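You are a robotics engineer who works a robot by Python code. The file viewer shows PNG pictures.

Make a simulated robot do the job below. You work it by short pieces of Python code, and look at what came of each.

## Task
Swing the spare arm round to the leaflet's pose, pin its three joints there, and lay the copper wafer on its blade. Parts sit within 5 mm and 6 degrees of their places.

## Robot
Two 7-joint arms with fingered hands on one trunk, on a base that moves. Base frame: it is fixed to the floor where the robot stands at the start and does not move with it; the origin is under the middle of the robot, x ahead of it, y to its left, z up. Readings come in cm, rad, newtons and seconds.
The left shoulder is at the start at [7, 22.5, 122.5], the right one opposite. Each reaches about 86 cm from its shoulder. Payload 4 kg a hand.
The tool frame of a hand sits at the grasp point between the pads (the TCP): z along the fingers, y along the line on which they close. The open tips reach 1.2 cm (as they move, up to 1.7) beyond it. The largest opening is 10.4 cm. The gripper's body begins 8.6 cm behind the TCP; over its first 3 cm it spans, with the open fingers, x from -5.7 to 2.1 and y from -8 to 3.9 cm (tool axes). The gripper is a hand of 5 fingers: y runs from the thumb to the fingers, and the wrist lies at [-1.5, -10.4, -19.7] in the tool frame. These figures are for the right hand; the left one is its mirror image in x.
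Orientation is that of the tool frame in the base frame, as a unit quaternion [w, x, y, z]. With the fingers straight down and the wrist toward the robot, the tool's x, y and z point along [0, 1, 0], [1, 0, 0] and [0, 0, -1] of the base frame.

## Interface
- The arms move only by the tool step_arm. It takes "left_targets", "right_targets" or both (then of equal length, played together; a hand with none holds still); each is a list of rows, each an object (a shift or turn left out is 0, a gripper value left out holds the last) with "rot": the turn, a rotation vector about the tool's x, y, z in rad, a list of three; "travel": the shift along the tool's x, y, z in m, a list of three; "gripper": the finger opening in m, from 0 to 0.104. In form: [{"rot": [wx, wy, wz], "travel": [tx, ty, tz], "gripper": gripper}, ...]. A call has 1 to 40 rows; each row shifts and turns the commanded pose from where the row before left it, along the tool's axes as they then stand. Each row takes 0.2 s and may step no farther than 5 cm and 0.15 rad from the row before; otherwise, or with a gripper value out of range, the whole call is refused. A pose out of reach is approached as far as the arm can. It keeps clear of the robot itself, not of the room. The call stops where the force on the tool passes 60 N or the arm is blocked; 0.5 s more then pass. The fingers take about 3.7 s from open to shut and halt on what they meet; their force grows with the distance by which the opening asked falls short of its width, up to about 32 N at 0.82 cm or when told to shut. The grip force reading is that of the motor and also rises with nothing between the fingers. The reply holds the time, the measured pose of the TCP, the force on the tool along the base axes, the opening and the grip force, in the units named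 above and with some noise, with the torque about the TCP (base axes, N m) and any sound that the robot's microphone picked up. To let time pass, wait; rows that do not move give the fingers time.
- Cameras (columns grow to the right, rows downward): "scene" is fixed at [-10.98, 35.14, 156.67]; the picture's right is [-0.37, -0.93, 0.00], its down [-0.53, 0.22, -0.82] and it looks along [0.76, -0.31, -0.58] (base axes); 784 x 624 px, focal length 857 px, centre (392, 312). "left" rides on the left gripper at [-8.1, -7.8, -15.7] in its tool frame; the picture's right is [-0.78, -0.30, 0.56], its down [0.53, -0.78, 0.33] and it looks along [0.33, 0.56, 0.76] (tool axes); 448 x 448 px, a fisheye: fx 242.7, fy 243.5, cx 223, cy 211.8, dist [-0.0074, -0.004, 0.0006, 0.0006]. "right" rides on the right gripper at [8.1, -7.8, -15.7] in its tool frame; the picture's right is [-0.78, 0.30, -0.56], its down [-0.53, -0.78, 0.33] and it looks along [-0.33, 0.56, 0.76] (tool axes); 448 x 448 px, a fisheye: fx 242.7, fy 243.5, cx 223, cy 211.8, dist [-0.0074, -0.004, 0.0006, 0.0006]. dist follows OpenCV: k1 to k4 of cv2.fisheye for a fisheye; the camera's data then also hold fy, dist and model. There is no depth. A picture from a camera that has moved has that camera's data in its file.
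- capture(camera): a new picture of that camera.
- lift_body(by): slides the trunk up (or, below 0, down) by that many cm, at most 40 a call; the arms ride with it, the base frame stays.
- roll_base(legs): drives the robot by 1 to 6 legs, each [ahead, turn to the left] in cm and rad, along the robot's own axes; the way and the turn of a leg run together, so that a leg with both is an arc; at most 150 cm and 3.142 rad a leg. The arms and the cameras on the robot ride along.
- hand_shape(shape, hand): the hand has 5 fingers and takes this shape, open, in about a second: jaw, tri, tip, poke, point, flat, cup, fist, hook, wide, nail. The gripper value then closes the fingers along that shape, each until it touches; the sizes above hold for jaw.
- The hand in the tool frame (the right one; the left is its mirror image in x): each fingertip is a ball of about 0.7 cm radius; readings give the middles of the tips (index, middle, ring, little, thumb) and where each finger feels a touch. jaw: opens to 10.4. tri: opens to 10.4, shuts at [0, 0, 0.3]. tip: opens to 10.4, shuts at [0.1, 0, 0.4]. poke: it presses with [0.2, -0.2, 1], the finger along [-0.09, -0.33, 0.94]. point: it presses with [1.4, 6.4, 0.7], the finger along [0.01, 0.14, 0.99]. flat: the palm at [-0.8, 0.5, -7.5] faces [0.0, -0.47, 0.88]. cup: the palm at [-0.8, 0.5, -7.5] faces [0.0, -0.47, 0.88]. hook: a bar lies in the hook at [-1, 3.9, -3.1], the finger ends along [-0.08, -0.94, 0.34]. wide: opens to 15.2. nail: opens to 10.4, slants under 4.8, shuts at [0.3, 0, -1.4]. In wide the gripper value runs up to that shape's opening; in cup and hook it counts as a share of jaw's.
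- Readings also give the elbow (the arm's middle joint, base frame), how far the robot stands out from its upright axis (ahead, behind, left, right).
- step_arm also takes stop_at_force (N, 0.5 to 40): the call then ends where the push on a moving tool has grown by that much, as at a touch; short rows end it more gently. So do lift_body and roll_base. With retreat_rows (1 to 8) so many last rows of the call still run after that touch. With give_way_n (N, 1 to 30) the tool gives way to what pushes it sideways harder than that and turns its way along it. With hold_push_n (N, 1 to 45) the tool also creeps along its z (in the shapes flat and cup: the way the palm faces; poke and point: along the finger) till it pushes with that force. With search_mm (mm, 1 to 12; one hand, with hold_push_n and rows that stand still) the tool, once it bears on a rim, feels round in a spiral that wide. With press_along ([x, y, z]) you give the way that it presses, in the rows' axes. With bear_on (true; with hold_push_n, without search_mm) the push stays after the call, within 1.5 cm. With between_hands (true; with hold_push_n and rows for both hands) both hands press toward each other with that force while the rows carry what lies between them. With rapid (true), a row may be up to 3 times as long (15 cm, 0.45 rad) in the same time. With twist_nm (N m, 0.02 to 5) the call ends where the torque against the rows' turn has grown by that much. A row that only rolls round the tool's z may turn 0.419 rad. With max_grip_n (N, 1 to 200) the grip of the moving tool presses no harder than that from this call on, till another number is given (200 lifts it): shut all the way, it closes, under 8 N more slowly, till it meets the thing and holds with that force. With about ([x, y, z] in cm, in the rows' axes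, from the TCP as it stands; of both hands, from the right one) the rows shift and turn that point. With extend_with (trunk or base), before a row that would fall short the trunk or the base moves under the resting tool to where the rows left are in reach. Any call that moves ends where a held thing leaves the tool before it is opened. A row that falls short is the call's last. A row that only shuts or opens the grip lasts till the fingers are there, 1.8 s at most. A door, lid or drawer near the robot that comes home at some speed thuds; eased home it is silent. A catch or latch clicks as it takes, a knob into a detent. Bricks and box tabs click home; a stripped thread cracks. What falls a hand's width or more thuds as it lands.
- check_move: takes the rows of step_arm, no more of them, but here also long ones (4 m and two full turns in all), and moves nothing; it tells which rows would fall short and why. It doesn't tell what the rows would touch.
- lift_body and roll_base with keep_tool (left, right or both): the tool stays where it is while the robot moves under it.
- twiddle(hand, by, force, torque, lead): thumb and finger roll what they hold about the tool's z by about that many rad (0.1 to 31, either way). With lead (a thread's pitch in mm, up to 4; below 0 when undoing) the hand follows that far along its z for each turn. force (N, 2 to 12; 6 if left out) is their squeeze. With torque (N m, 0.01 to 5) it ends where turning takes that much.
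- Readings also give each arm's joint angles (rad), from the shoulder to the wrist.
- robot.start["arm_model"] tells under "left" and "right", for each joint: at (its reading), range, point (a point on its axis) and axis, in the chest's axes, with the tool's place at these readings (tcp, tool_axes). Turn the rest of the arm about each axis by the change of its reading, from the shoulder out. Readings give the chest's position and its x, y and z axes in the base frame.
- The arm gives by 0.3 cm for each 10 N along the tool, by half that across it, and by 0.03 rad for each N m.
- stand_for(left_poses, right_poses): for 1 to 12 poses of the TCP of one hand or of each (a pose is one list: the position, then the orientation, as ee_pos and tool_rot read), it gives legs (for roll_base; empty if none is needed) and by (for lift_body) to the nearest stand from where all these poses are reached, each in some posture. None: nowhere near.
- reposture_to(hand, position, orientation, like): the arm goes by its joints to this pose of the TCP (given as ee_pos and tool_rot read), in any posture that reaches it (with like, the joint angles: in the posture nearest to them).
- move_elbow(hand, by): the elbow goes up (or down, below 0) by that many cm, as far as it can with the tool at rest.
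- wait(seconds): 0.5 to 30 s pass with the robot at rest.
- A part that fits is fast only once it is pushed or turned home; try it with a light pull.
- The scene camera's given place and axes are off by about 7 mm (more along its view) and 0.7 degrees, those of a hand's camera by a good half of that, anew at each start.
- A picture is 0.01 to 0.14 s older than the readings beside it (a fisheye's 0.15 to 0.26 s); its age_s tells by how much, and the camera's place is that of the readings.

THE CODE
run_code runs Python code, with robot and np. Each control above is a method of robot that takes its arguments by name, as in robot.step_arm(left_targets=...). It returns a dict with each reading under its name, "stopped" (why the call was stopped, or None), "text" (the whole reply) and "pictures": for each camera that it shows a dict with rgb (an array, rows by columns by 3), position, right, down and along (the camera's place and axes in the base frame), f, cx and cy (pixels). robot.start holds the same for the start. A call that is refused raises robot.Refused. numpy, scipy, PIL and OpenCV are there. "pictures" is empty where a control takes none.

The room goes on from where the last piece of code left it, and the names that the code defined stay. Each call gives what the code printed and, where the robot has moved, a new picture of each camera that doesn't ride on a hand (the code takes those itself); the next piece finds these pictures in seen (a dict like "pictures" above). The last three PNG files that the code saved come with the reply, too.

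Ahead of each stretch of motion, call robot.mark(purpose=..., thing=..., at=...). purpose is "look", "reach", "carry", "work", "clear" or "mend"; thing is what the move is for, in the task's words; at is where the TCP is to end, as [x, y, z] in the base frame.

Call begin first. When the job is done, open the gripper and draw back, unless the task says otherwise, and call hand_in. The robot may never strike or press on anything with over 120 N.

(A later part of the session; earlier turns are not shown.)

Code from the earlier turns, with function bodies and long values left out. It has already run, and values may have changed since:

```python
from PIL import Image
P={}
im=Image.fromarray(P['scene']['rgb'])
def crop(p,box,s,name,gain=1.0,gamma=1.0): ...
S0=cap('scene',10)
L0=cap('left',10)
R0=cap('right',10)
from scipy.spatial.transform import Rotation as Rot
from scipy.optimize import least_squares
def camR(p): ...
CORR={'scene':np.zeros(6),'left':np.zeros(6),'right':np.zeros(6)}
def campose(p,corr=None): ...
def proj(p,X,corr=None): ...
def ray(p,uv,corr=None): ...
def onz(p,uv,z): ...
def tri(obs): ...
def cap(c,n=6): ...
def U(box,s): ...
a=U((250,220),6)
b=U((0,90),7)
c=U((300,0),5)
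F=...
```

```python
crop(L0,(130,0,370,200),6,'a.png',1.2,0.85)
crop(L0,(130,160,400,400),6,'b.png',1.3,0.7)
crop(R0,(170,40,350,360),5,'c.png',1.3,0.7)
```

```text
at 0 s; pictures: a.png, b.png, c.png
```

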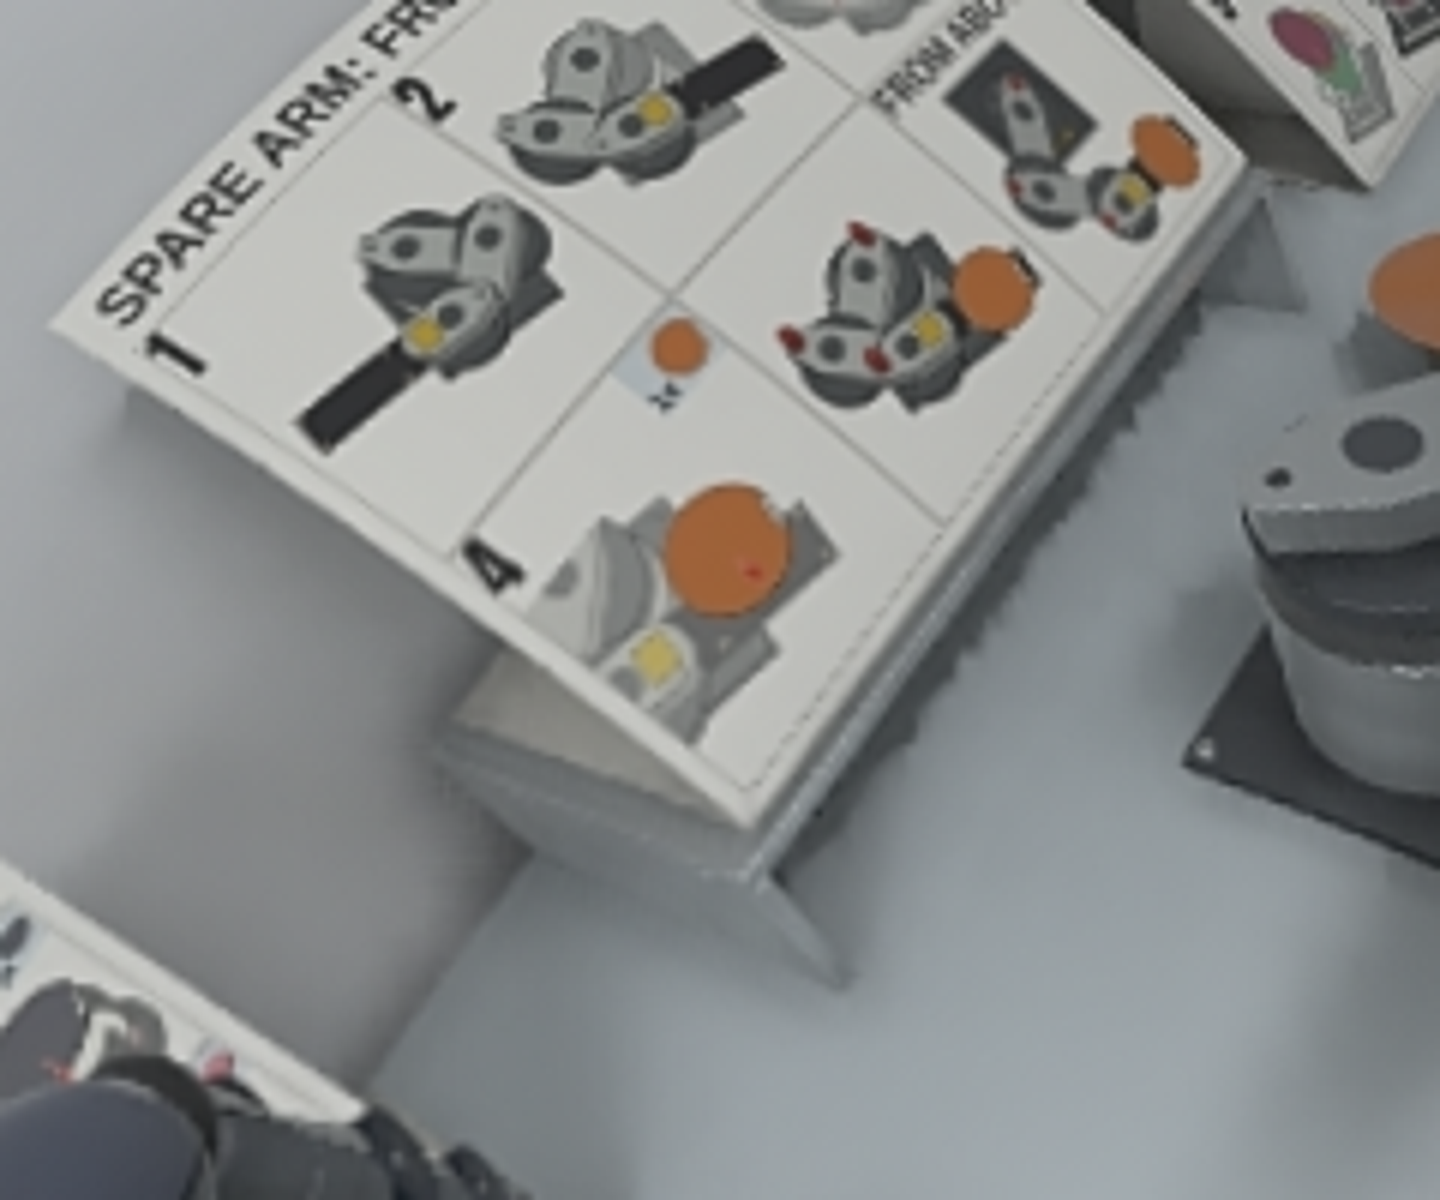

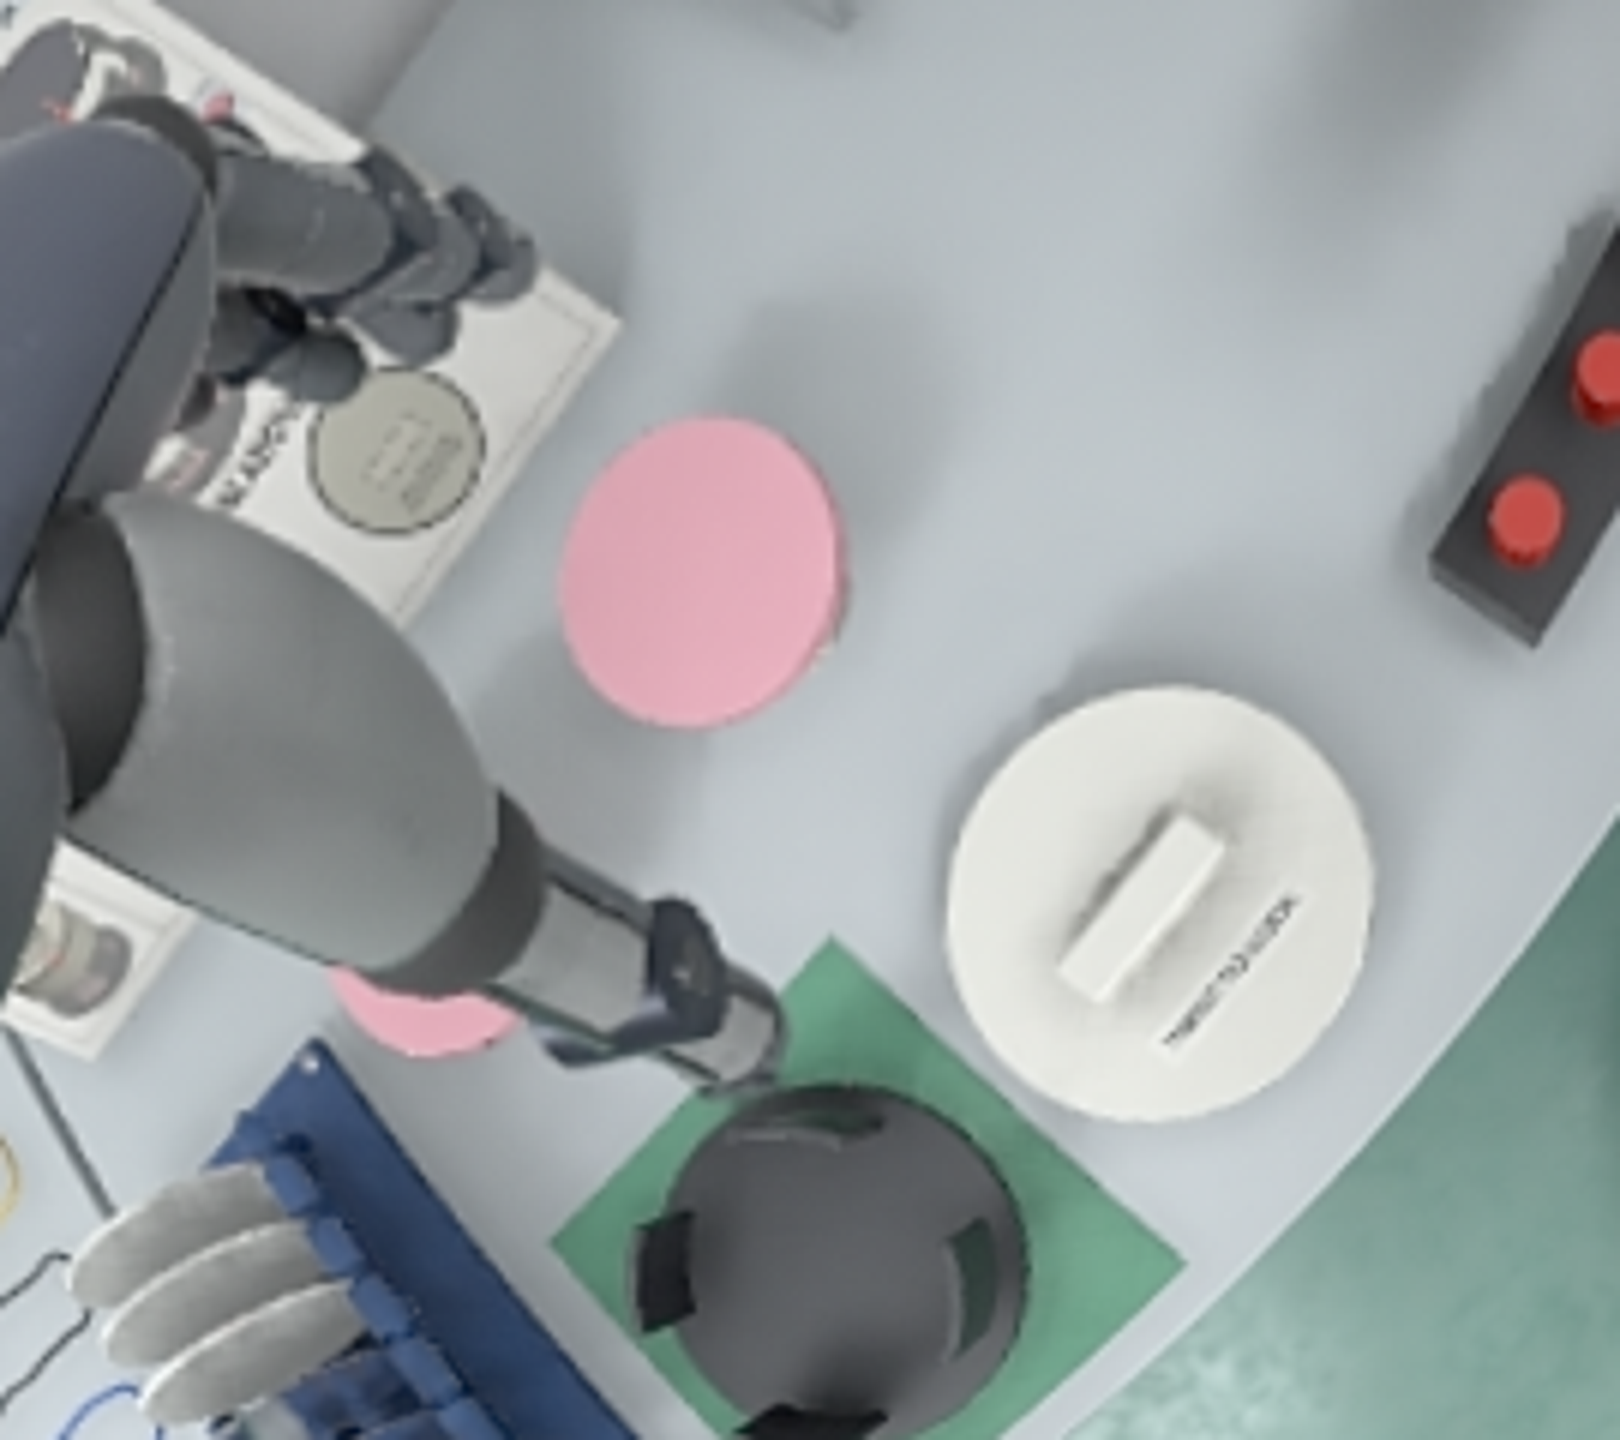

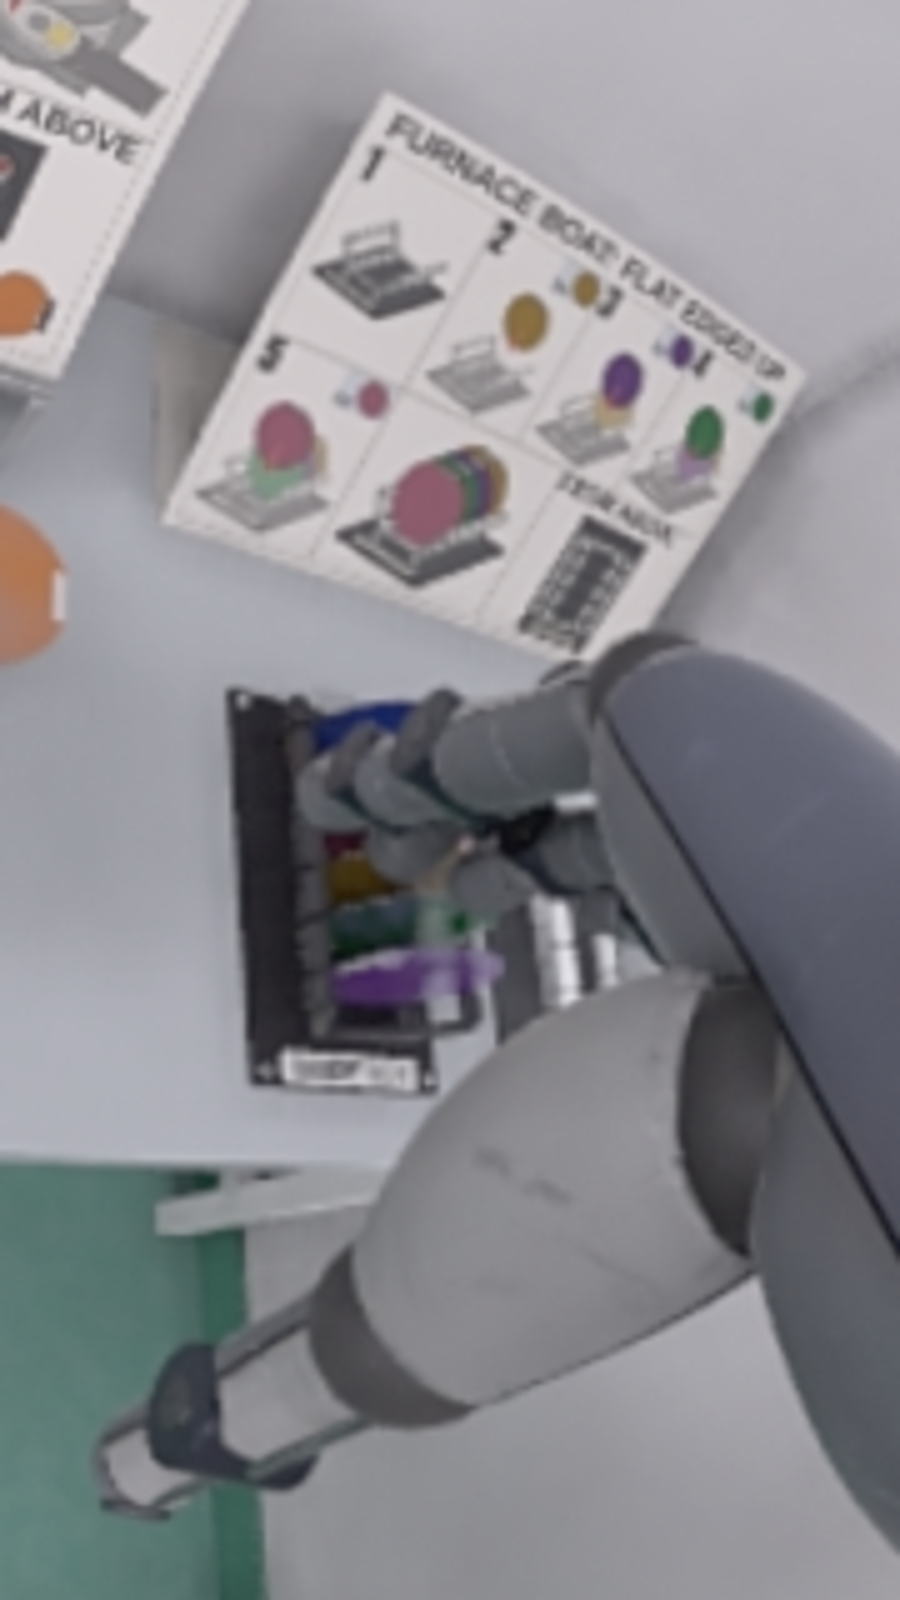

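```python
crop(S0,(0,0,400,440),3.5,'a.png',1.4,0.75)
crop(S0,(340,0,784,320),3.5,'b.png',1.4,0.75)
crop(S0,(0,340,240,624),5,'c.png',1.4,0.75)
```

```text
at 0 s; pictures: a.png, b.png, c.png
```

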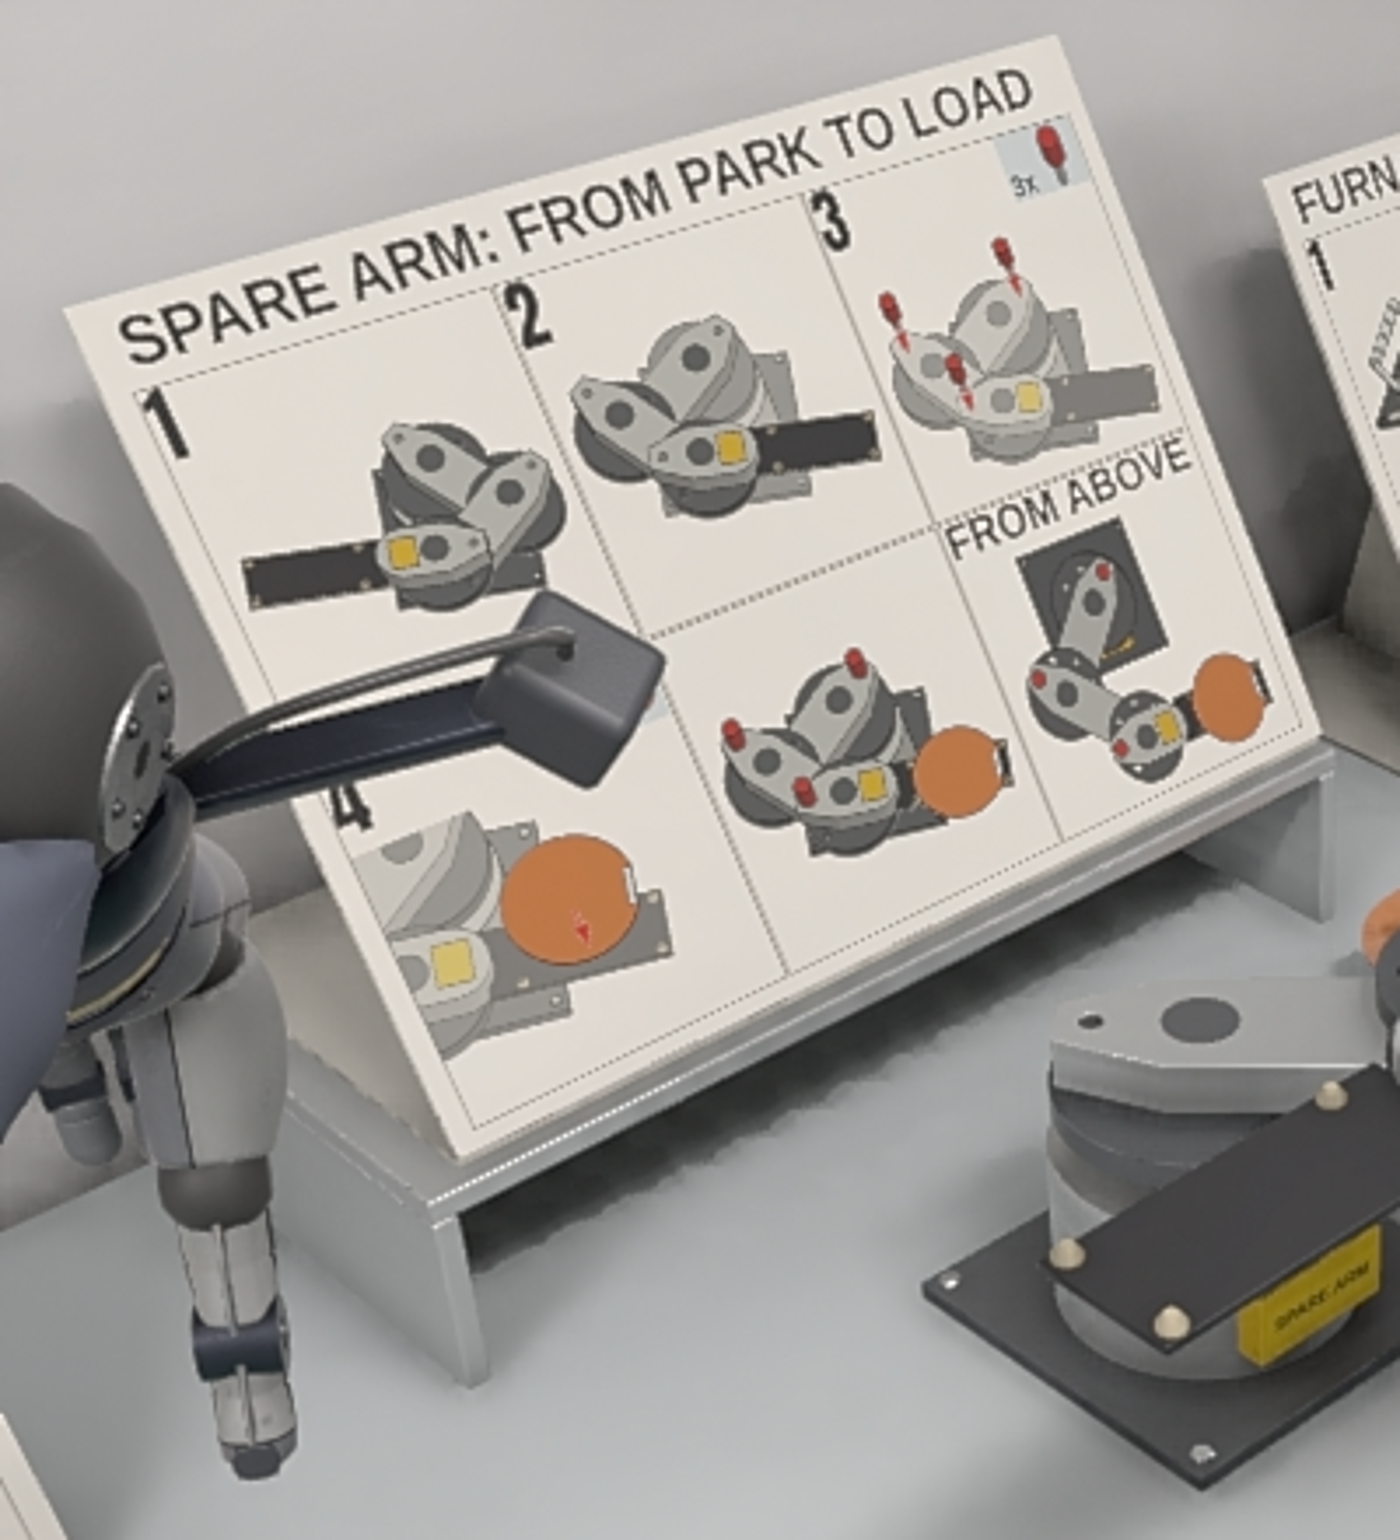

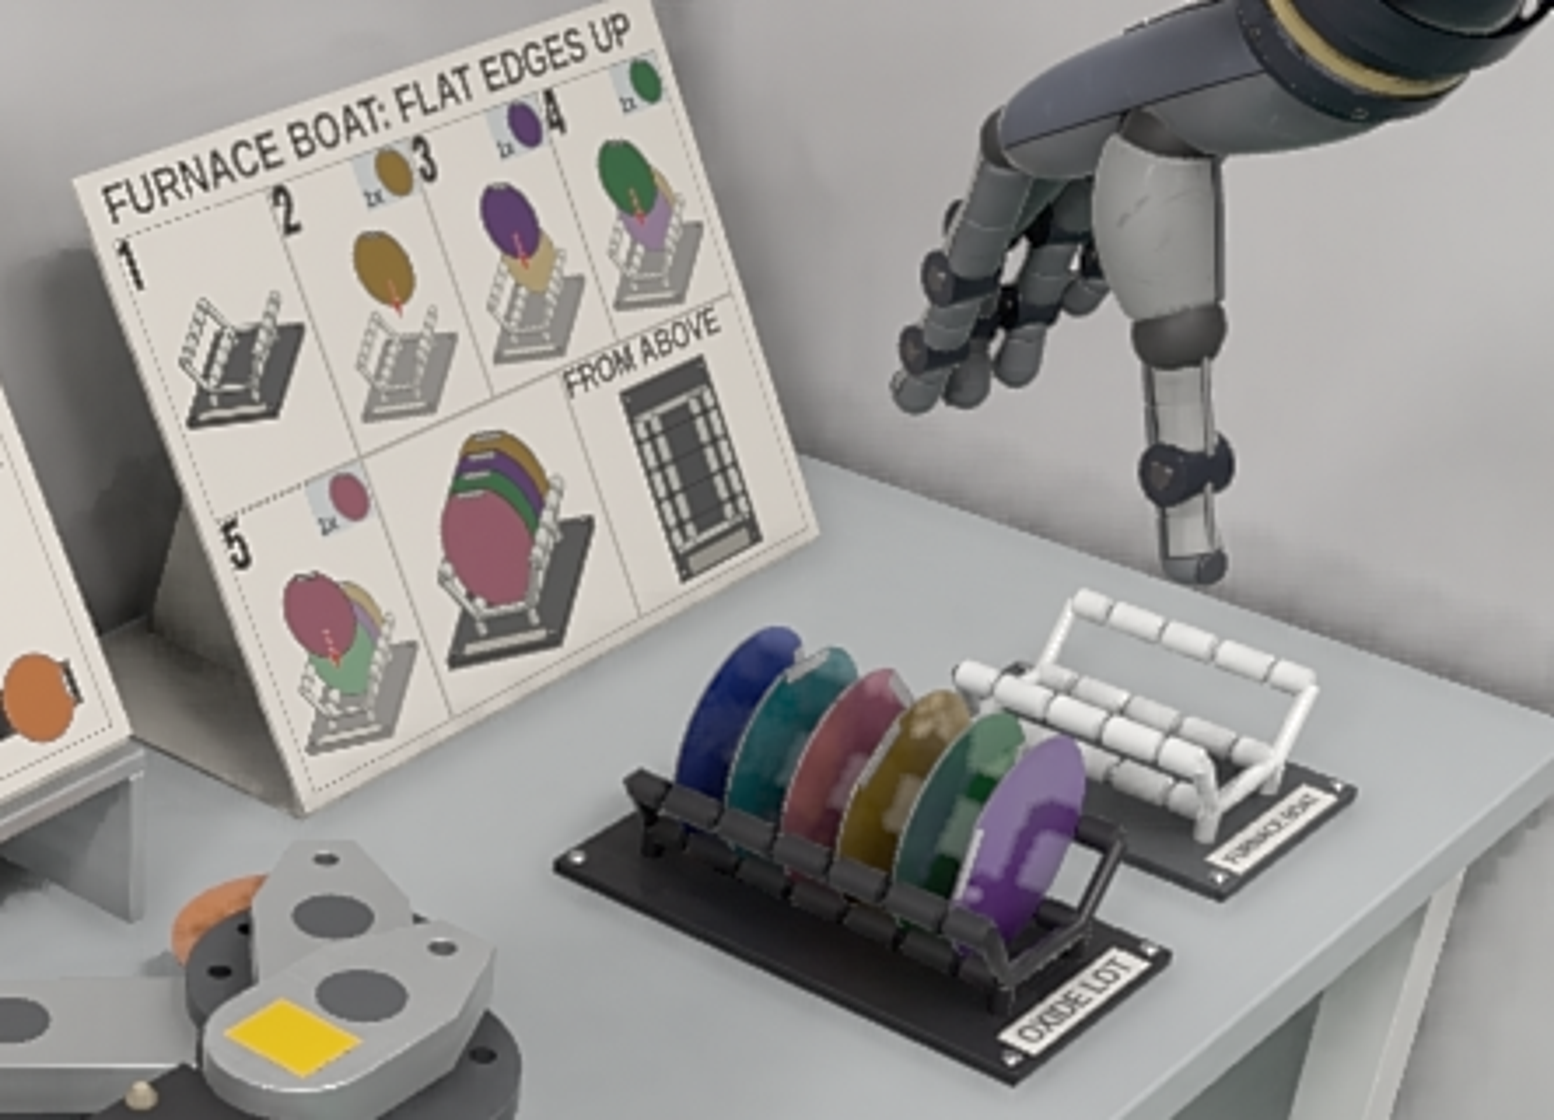

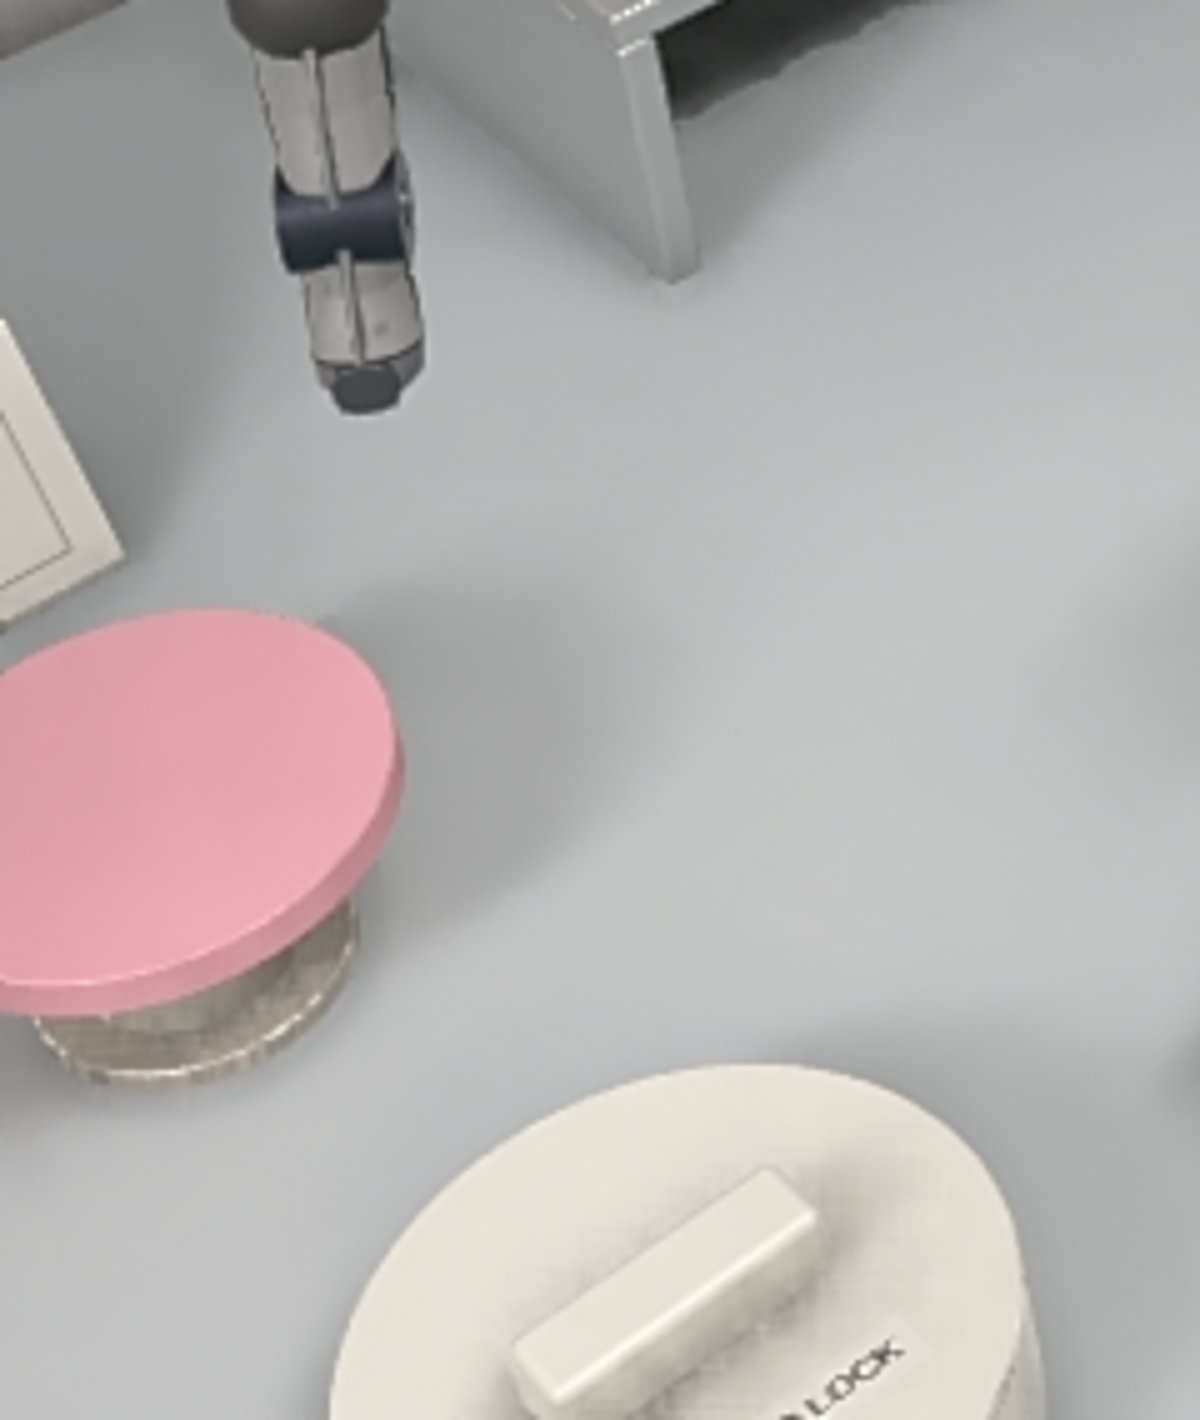

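```python
def q2R(q): return Rot.from_quat([q[1],q[2],q[3],q[0]]).as_matrix()
st=robot.start
def tipw(r,h,i): return np.array(r[h+'_ee_pos'])+q2R(r[h+'_tool_rot'])@np.array(r[h+'_fingertips'][i])
la=U((130,0),6); lb=U((130,160),6); rc=U((170,40),5); sa=U((0,0),3.5); sb=U((340,0),3.5); sc=U((0,340),5); rl=U((20,0),7); sp=U((230,450),8); sf=U((250,110),10)
F.update({
'lTL':[(S0,sa(63,309)),(L0,la(47,326))],
'lTR':[(S0,sa(1057,34)),(R0,rl(1484,124))],
'lBR':[(S0,sa(1321,735)),(R0,rl(1132,808)),(L0,la(1247,158))],
'lBL':[(S0,sa(460,1158)),(R0,rl(90,546)),(L0,la(748,828))],
'lx':[(S0,sa(937,525)),(R0,rl(930,348)),(L0,la(861,100))],
'lb1':[(S0,sa(787,973)),(R0,rl(443,594)),(L0,la(945,523))],
'lb2':[(S0,sa(1062,840)),(R0,rl(790,684)),(L0,la(1104,314))],
'd2a':[(S0,sa(694,358)),(R0,rl(850,66)),(L0,la(583,59))],
'd2b':[(S0,sa(619,416)),(R0,rl(732,61)),(L0,la(546,131))],
'd5a':[(S0,sa(840,699)),(R0,rl(690,412)),(L0,la(863,270))],
'd5b':[(S0,sa(768,763)),(R0,rl(579,413)),(L0,la(832,348))],
'd6a':[(S0,sf(627,621)),(R0,rl(1017,527)),(L0,la(1024,111))],
'd6b':[(S0,sf(550,882)),(R0,rl(912,576)),(L0,la(1044,191))],
'y4b':[(S0,sa(451,963)),(R0,rl(199,390)),(L0,la(656,659))],
'd1b':[(S0,sa(509,492)),(R0,rl(577,57)),(L0,la(489,236))],
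'fTL':[(S0,sb(73,180)),(R0,rc(386,92))],
'fBL':[(S0,sb(305,812)),(R0,rc(163,521)),(L0,la(1370,187))],
'fw1':[(S0,sb(384,268)),(R0,rc(526,320))],
'fw2':[(S0,sb(645,80)),(R0,rc(762,406))],
'fw3':[(S0,sb(349,497)),(R0,rc(372,398))],
'fw4':[(S0,sb(524,124)),(R0,rc(682,352))],
'o1':[(S0,sb(577,857)),(R0,rc(243,701))],
'o2':[(S0,sb(1012,1057)),(R0,rc(265,1071))],
'o3':[(S0,sb(1150,949)),(R0,rc(428,1080))],
'pinA':[(S0,sp(872,167)),(L0,c(551,988))],
'pinB':[(S0,sp(613,356)),(L0,c(492,1104))],
'pinC':[(S0,sp(336,555)),(L0,c(422,1227))],
'bk1':[(S0,sp(122,687)),(L0,c(341,1266))],
'bk2':[(S0,sp(1088,292)),(L0,c(614,997))],
'bk3':[(S0,sp(326,866)),(L0,c(431,1340))],
'k1':[(S0,sc(768,1165)),(L0,lb(1181,815))],
'k2':[(S0,sc(820,1215)),(L0,lb(1225,846))],
'k3':[(S0,sc(558,1403)),(L0,lb(1101,1004))],
'k4':[(S0,sc(510,1350)),(L0,lb(1058,968))],
'g1':[(S0,sc(125,555)),(L0,lb(622,320))],
})
F['bk2'].append((R0,b(75,790)))
del F['bk2'][2]
KN=[(S0,sb(915,391),tipw(st,'right',0),2.),(S0,sb(966,385),tipw(st,'right',1),2.),(S0,sb(1016,365),tipw(st,'right',2),2.),
(S0,sb(1192,558),tipw(st,'right',4),3.),(S0,sa(257,1440),tipw(st,'left',4),3.),(S0,sa(93,1137),tipw(st,'left',0),2.),
(R0,rc(333,792),tipw(st,'right',0),2.),(R0,rc(403,853),tipw(st,'right',1),2.),(R0,rc(484,886),tipw(st,'right',2),2.),
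(L0,lb(495,262),tipw(st,'left',0),2.),(L0,lb(420,325),tipw(st,'left',1),2.),(L0,lb(326,366),tipw(st,'left',2),2.)]
for p,uv,X,s in KN: print(p['name'],(proj(p,X,np.zeros(6))[0]-uv).round(1))
LEV=[['J1','H1'],['J2','H2'],['J3','H3','y1','y2','y3','y4'],['p1','p2','p3','p4'],['s1','s2','s3'],['o1','o2','o3'],['pinA','pinB','pinC'],['bk1','bk2','bk3'],['lTL','lTR'],['lBL','lBR'],['k1','k2','k3','k4'],['fBL','g1']]
def BA(F,KN,LEV,verbose=True):
    keys=list(F); X0=np.array([tri(F[k])[0] for k in keys]); names=['scene','left','right']
    def res(x):
        C={n:x[6*i:6*i+6] for i,n in enumerate(names)}; X=x[18:].reshape(-1,3); r=[]
        for n in names:
            s=1 if n=='scene' else .55
            r+=list(C[n]/(s*np.array([.45,.45,.8,.008,.008,.008])))
        for k,Xk in zip(keys,X):
            for p,uv in F[k]: r+=list((proj(p,Xk,C[p['name']])[0]-uv)/p.get('sig',0.35))
        for p,uv,Xk,s in KN: r+=list((proj(p,Xk,C[p['name']])[0]-uv)/s)
        for g in LEV:
            z=np.array([X[keys.index(k),2] for k in g]); r+=list((z-z.mean())/0.04)
        return np.array(r)
    s=least_squares(res,np.r_[np.concatenate([CORR[n] for n in names]),X0.ravel()],loss='soft_l1',f_scale=2)
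    cov=np.linalg.inv(s.jac.T@s.jac); sd=np.sqrt(np.diag(cov))
    for i,n in enumerate(names): CORR[n]=s.x[6*i:6*i+6]; print(n,CORR[n].round(4),sd[6*i:6*i+6].round(4))
    W={k:s.x[18+3*i:21+3*i] for i,k in enumerate(keys)}
    if verbose:
        for i,k in enumerate(keys): print(k,W[k].round(2),sd[18+3*i:21+3*i].round(2),[tuple((proj(p,W[k])[0]-uv).round(1).tolist()) for p,uv in F[k]])
        for p,uv,X,s in KN: print(p['name'],(proj(p,X)[0]-uv).round(1))
    return W
W=BA(F,KN,LEV)
```

```text
scene [-7.  12.2]
scene [-7.5 12.3]
scene [-7.  11.6]
scene [-6.6 11.3]
scene [-1.2 19.8]
scene [40.8 17. ]
right [-2.4 -1.1]
right [-3.  -3.2]
right [-3.4 -1.8]
left [ 0.7 -3.3]
left [ 0.1 -5.3]
left [ 0.2 -5. ]
scene [ 0.2084  0.3378  0.5178 -0.0111 -0.0048 -0.0159] [0.2149 0.1931 0.2154 0.0023 0.0024 0.0019]
left [ 0.1654 -0.3787 -0.3292  0.0021 -0.0026  0.0038] [0.1003 0.0973 0.1797 0.0024 0.0025 0.0019]
right [-0.2407 -0.1347  0.1571 -0.0008 -0.0003  0.0033] [0.1146 0.0889 0.208  0.0026 0.0024 0.0022]
J1 [70.39  9.05 97.89] [0.28 0.1  0.26] [(-0.0, 0.0), (0.0, -0.0), (0.0, 0.0)]
H1 [71.65 12.6  97.88] [0.29 0.09 0.26] [(0.0, -0.1), (-0.0, -0.0), (0.0, 0.1)]
J2 [ 66.71  -1.25 102.03] [0.25 0.12 0.24] [(-0.0, -0.1), (0.0, 0.0), (0.0, 0.1)]
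H2 [ 70.19  -2.51 102.03] [0.27 0.12 0.24] [(0.1, -0.1), (-0.1, 0.0), (-0.1, 0.1)]
J3 [ 56.4    2.5  106.21] [0.21 0.1  0.21] [(-0.0, -0.1), (-0.0, 0.1)]
H3 [ 57.94  -0.89 106.21] [0.21 0.11 0.21] [(-0.0, -0.1), (-0.0, 0.0)]
p1 [ 55.11  10.   105.28] [0.21 0.09 0.22] [(0.0, 0.2), (0.1, -0.3), (0.2, -0.1)]
p2 [ 51.38   8.24 105.3 ] [0.19 0.09 0.22] [(0.2, 0.2), (0.0, -0.1), (-0.2, 0.0)]
p3 [ 50.81  19.22 105.28] [0.19 0.08 0.22] [(-0.1, -0.0), (0.1, -0.1)]
p4 [ 47.07  17.48 105.27] [0.17 0.09 0.22] [(0.0, -0.2), (0.0, 0.1)]
s1 [73.5  17.95 86.52] [0.34 0.11 0.34] [(-0.1, -0.1), (0.2, 0.0)]
s2 [61.55 12.23 86.52] [0.27 0.11 0.33] [(-0.0, -0.1), (0.1, 0.1)]
s3 [67.17  0.25 86.53] [0.3  0.14 0.33] [(0.1, 0.1), (-0.2, -0.1)]
y1 [ 55.98   7.13 106.21] [0.21 0.09 0.21] [(-0.0, -0.2), (-0.1, 0.3), (-0.2, 0.1)]
y2 [ 57.07   4.79 106.22] [0.21 0.1  0.21] [(-0.1, -0.1), (-0.1, 0.5), (-0.2, -0.1)]
y3 [ 54.16   3.42 106.23] [0.2  0.1  0.21] [(0.1, 0.2), (0.1, -0.2)]
y4 [ 53.07   5.8  106.21] [0.2  0.1  0.21] [(0.1, -0.0), (-0.1, -0.1)]
lTL [ 89.22  40.02 120.4 ] [0.48 0.16 0.22] [(-0.0, 0.0), (-0.1, -0.1)]
lTR [106.89   2.26 120.41] [0.53 0.15 0.22] [(-0.0, 0.1), (0.1, -0.0)]
lBR [93.56 -4.01 94.52] [0.44 0.17 0.31] [(0.1, -0.2), (-0.2, 0.1), (-0.1, 0.1)]
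lBL [75.93 33.73 94.53] [0.34 0.13 0.31] [(-0.1, 0.2), (0.0, -0.1), (0.1, -0.2)]
lx [ 93.86  11.63 106.43] [0.43 0.12 0.27] [(-0.3, 0.1), (0.0, 0.3), (0.2, -0.5)]
lb1 [82.18 21.06 95.29] [0.37 0.11 0.31] [(0.3, -0.0), (-0.0, -0.2), (-0.3, 0.3)]
lb2 [87.96  8.94 95.16] [0.4  0.12 0.31] [(0.1, 0.1), (0.0, -0.2), (-0.0, 0.0)]
d2a [ 94.9   19.8  113.86] [0.43 0.11 0.23] [(-0.0, -0.0), (-0.0, 0.1), (-0.0, -0.0)]
d2b [ 92.72  23.   112.97] [0.42 0.11 0.23] [(-0.0, -0.1), (-0.0, 0.1), (0.0, 0.0)]
d5a [ 88.63  16.96 102.55] [0.4  0.11 0.28] [(-0.2, 0.0), (0.0, 0.0), (0.2, -0.2)]
d5b [ 86.65  20.18 101.55] [0.39 0.11 0.28] [(-0.1, -0.2), (-0.0, 0.1), (0.2, 0.2)]
d6a [ 93.85   5.51 102.12] [0.44 0.13 0.28] [(-0.0, 0.1), (-0.0, 0.1), (-0.1, -0.2)]
d6b [91.35  7.49 99.66] [0.42 0.12 0.29] [(-0.0, 0.1), (0.1, -0.2), (0.0, -0.1)]
y4b [79.95 32.65 99.73] [0.37 0.13 0.29] [(0.0, 0.1), (-0.0, -0.1), (-0.1, -0.1)]
d1b [ 90.02  27.38 111.88] [0.41 0.12 0.24] [(0.1, -0.0), (0.0, 0.0), (-0.2, 0.1)]
fTL [111.5   -7.97 111.89] [0.66 0.21 0.3 ] [(0.0, 0.0), (0.0, -0.0)]
fBL [ 98.45 -14.37  85.94] [0.48 0.22 0.36] [(0.1, 0.0), (0.1, -0.2), (0.0, 0.2)]
fw1 [114.29 -24.48 104.92] [0.89 0.39 0.41] [(-0.0, -0.1), (-0.1, 0.1)]
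fw2 [125.44 -44.05 108.5 ] [1.86 1.02 0.67] [(-0.0, -0.0), (-0.0, 0.0)]
fw3 [107.25 -19.93  96.95] [0.71 0.31 0.41] [(-0.0, -0.1), (-0.0, 0.1)]
fw4 [122.36 -35.63 108.06] [1.35 0.67 0.52] [(0.0, 0.1), (0.1, -0.2)]
o1 [ 89.51 -23.74  86.63] [0.42 0.23 0.33] [(0.2, 0.1), (-0.0, -0.4)]
o2 [ 69.47 -33.07  86.63] [0.31 0.27 0.33] [(-0.1, 0.1), (0.2, 0.1)]
o3 [ 74.3  -43.28  86.62] [0.34 0.32 0.33] [(-0.0, -0.1), (-0.1, 0.1)]
pinA [48.71 16.91 91.32] [0.19 0.09 0.29] [(0.1, -0.0), (-0.1, 0.1)]
pinB [46.82 20.93 91.31] [0.19 0.09 0.29] [(0.1, -0.1), (-0.2, 0.2)]
pinC [44.93 24.98 91.31] [0.18 0.1  0.29] [(0.0, 0.0), (-0.0, -0.0)]
bk1 [45.66 27.64 89.22] [0.19 0.11 0.3 ] [(-0.1, -0.1), (0.1, 0.1)]
bk2 [47.57 14.39 89.22] [0.19 0.1  0.3 ] [(0.0, -0.2), (0.0, 0.3)]
bk3 [42.1  26.04 89.25] [0.18 0.11 0.3 ] [(-0.4, 0.4), (0.7, -1.4)]
k1 [42.99 36.62 90.9 ] [0.18 0.13 0.29] [(-0.1, 0.2), (0.1, -0.4)]
k2 [41.61 35.91 90.88] [0.17 0.13 0.29] [(-0.2, -0.0), (0.3, -0.0)]
k3 [39.3  40.73 90.87] [0.17 0.15 0.29] [(0.2, -0.0), (-0.4, 0.2)]
k4 [40.69 41.39 90.87] [0.17 0.15 0.29] [(0.1, -0.1), (-0.2, 0.2)]
g1 [69.19 47.84 85.94] [0.32 0.2  0.36] [(-0.0, -0.1), (0.1, 0.1)]
scene [0.1 0.7]
scene [-0.2  1. ]
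scene [0.6 0.5]
scene [0.5 1. ]
scene [-3.3  1.1]
scene [40.4 -1.6]
right [0.4 0.1]
right [-0.3 -2.1]
right [-0.6 -0.7]
left [-0.3  1.4]
left [-0.6 -0.8]
left [-0.3 -0.5]
at 0 s; pictures: none, as the robot has not moved
```

```python
del KN[5]
del F['bk3']; LEV[7]=['bk1','bk2']
W=BA(F,KN,LEV,False)
for k in ['J1','H1','J2','H2','J3','H3','p1','p2','p3','p4','s1','s2','s3','pinA','pinB','pinC','bk1','g1','fBL']: print(k,W[k].round(2))
def ang(v): return np.degrees(np.arctan2(v[1],v[0]))
for a_,b_ in [('J1','J2'),('H1','J1'),('J2','J3'),('H2','J2'),('H3','J3'),('p1','p3'),('p2','p4'),('p1','p2'),('p3','p4'),('s1','s2'),('s2','s3'),('lBL','lBR')]:
    v=W[b_]-W[a_]; print(a_,b_,np.hypot(*v[:2]).round(2),ang(v).round(2))
from scipy.ndimage import map_coordinates
def rect(p,O,ex,ey,w,h,res):
    gx,gy=np.meshgrid((np.arange(int(w*res))+.5)/res,(np.arange(int(h*res))+.5)/res)
    X=np.array(O)+gx[...,None]*np.array(ex)+gy[...,None]*np.array(ey)
    uv=proj(p,X.reshape(-1,3))
    return np.stack([map_coordinates(p['rgb'][...,i].astype(float),[uv[:,1],uv[:,0]],order=3).reshape(gx.shape) for i in range(3)],-1)
def save(a,name,gain=1.3,gamma=0.8): Image.fromarray(np.clip(255*(np.clip(a*gain,0,255)/255.)**gamma,0,255).astype(np.uint8)).save(name)
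lex=W['lTR']-W['lTL']; lex/=np.linalg.norm(lex); ley=W['lBL']-W['lTL']; print(np.linalg.norm(ley), ley@lex); ley-=lex*(ley@lex); ley/=np.linalg.norm(ley)
save(rect(S0,W['lTL'],lex,ley,42,30,36),'a.png')
save(rect(S0,W['lTL']+27*lex+15.5*ley,lex,ley,14,14,100),'b.png')
save(rect(R0,W['lTL']+27*lex+15.5*ley,lex,ley,14,14,100),'c.png',1.1)
```

```text
scene [ 0.1397  0.403   0.2102 -0.0117 -0.0049 -0.0164] [0.2115 0.196  0.2166 0.0023 0.0024 0.002 ]
left [ 0.0671 -0.3352 -0.1434  0.0015 -0.0024  0.0039] [0.0964 0.0979 0.1857 0.0024 0.0025 0.0019]
right [-0.203  -0.1578  0.3151 -0.0008 -0.      0.0035] [0.1137 0.0882 0.2165 0.0026 0.0024 0.0022]
J1 [70.7   9.06 97.54]
H1 [71.97 12.64 97.53]
J2 [ 66.98  -1.3  101.72]
H2 [ 70.49  -2.57 101.72]
J3 [ 56.6    2.47 105.94]
H3 [ 58.15  -0.94 105.94]
p1 [ 55.32  10.02 105.  ]
p2 [ 51.56   8.25 105.01]
p3 [ 50.98  19.3  104.99]
p4 [ 47.22  17.54 104.99]
s1 [73.83 18.03 86.08]
s2 [61.79 12.27 86.09]
s3 [67.46  0.2  86.09]
pinA [48.86 16.97 90.93]
pinB [46.96 21.02 90.92]
pinC [45.05 25.1  90.93]
bk1 [45.83 27.77 88.75]
g1 [69.49 48.14 85.48]
fBL [ 98.97 -14.52  85.49]
J1 J2 11.01 -109.73
H1 J1 3.8 -109.53
J2 J3 11.05 160.06
H2 J2 3.73 160.07
H3 J3 3.74 114.5
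p1 p3 10.24 115.01
p2 p4 10.26 115.05
p1 p2 4.15 -154.72
p3 p4 4.16 -154.99
s1 s2 13.34 -154.41
s2 s3 13.33 -64.85
lBL lBR 41.95 -64.96
29.978227696499058 0.06286461462333023
at 0 s; pictures: a.png, b.png, c.png
```

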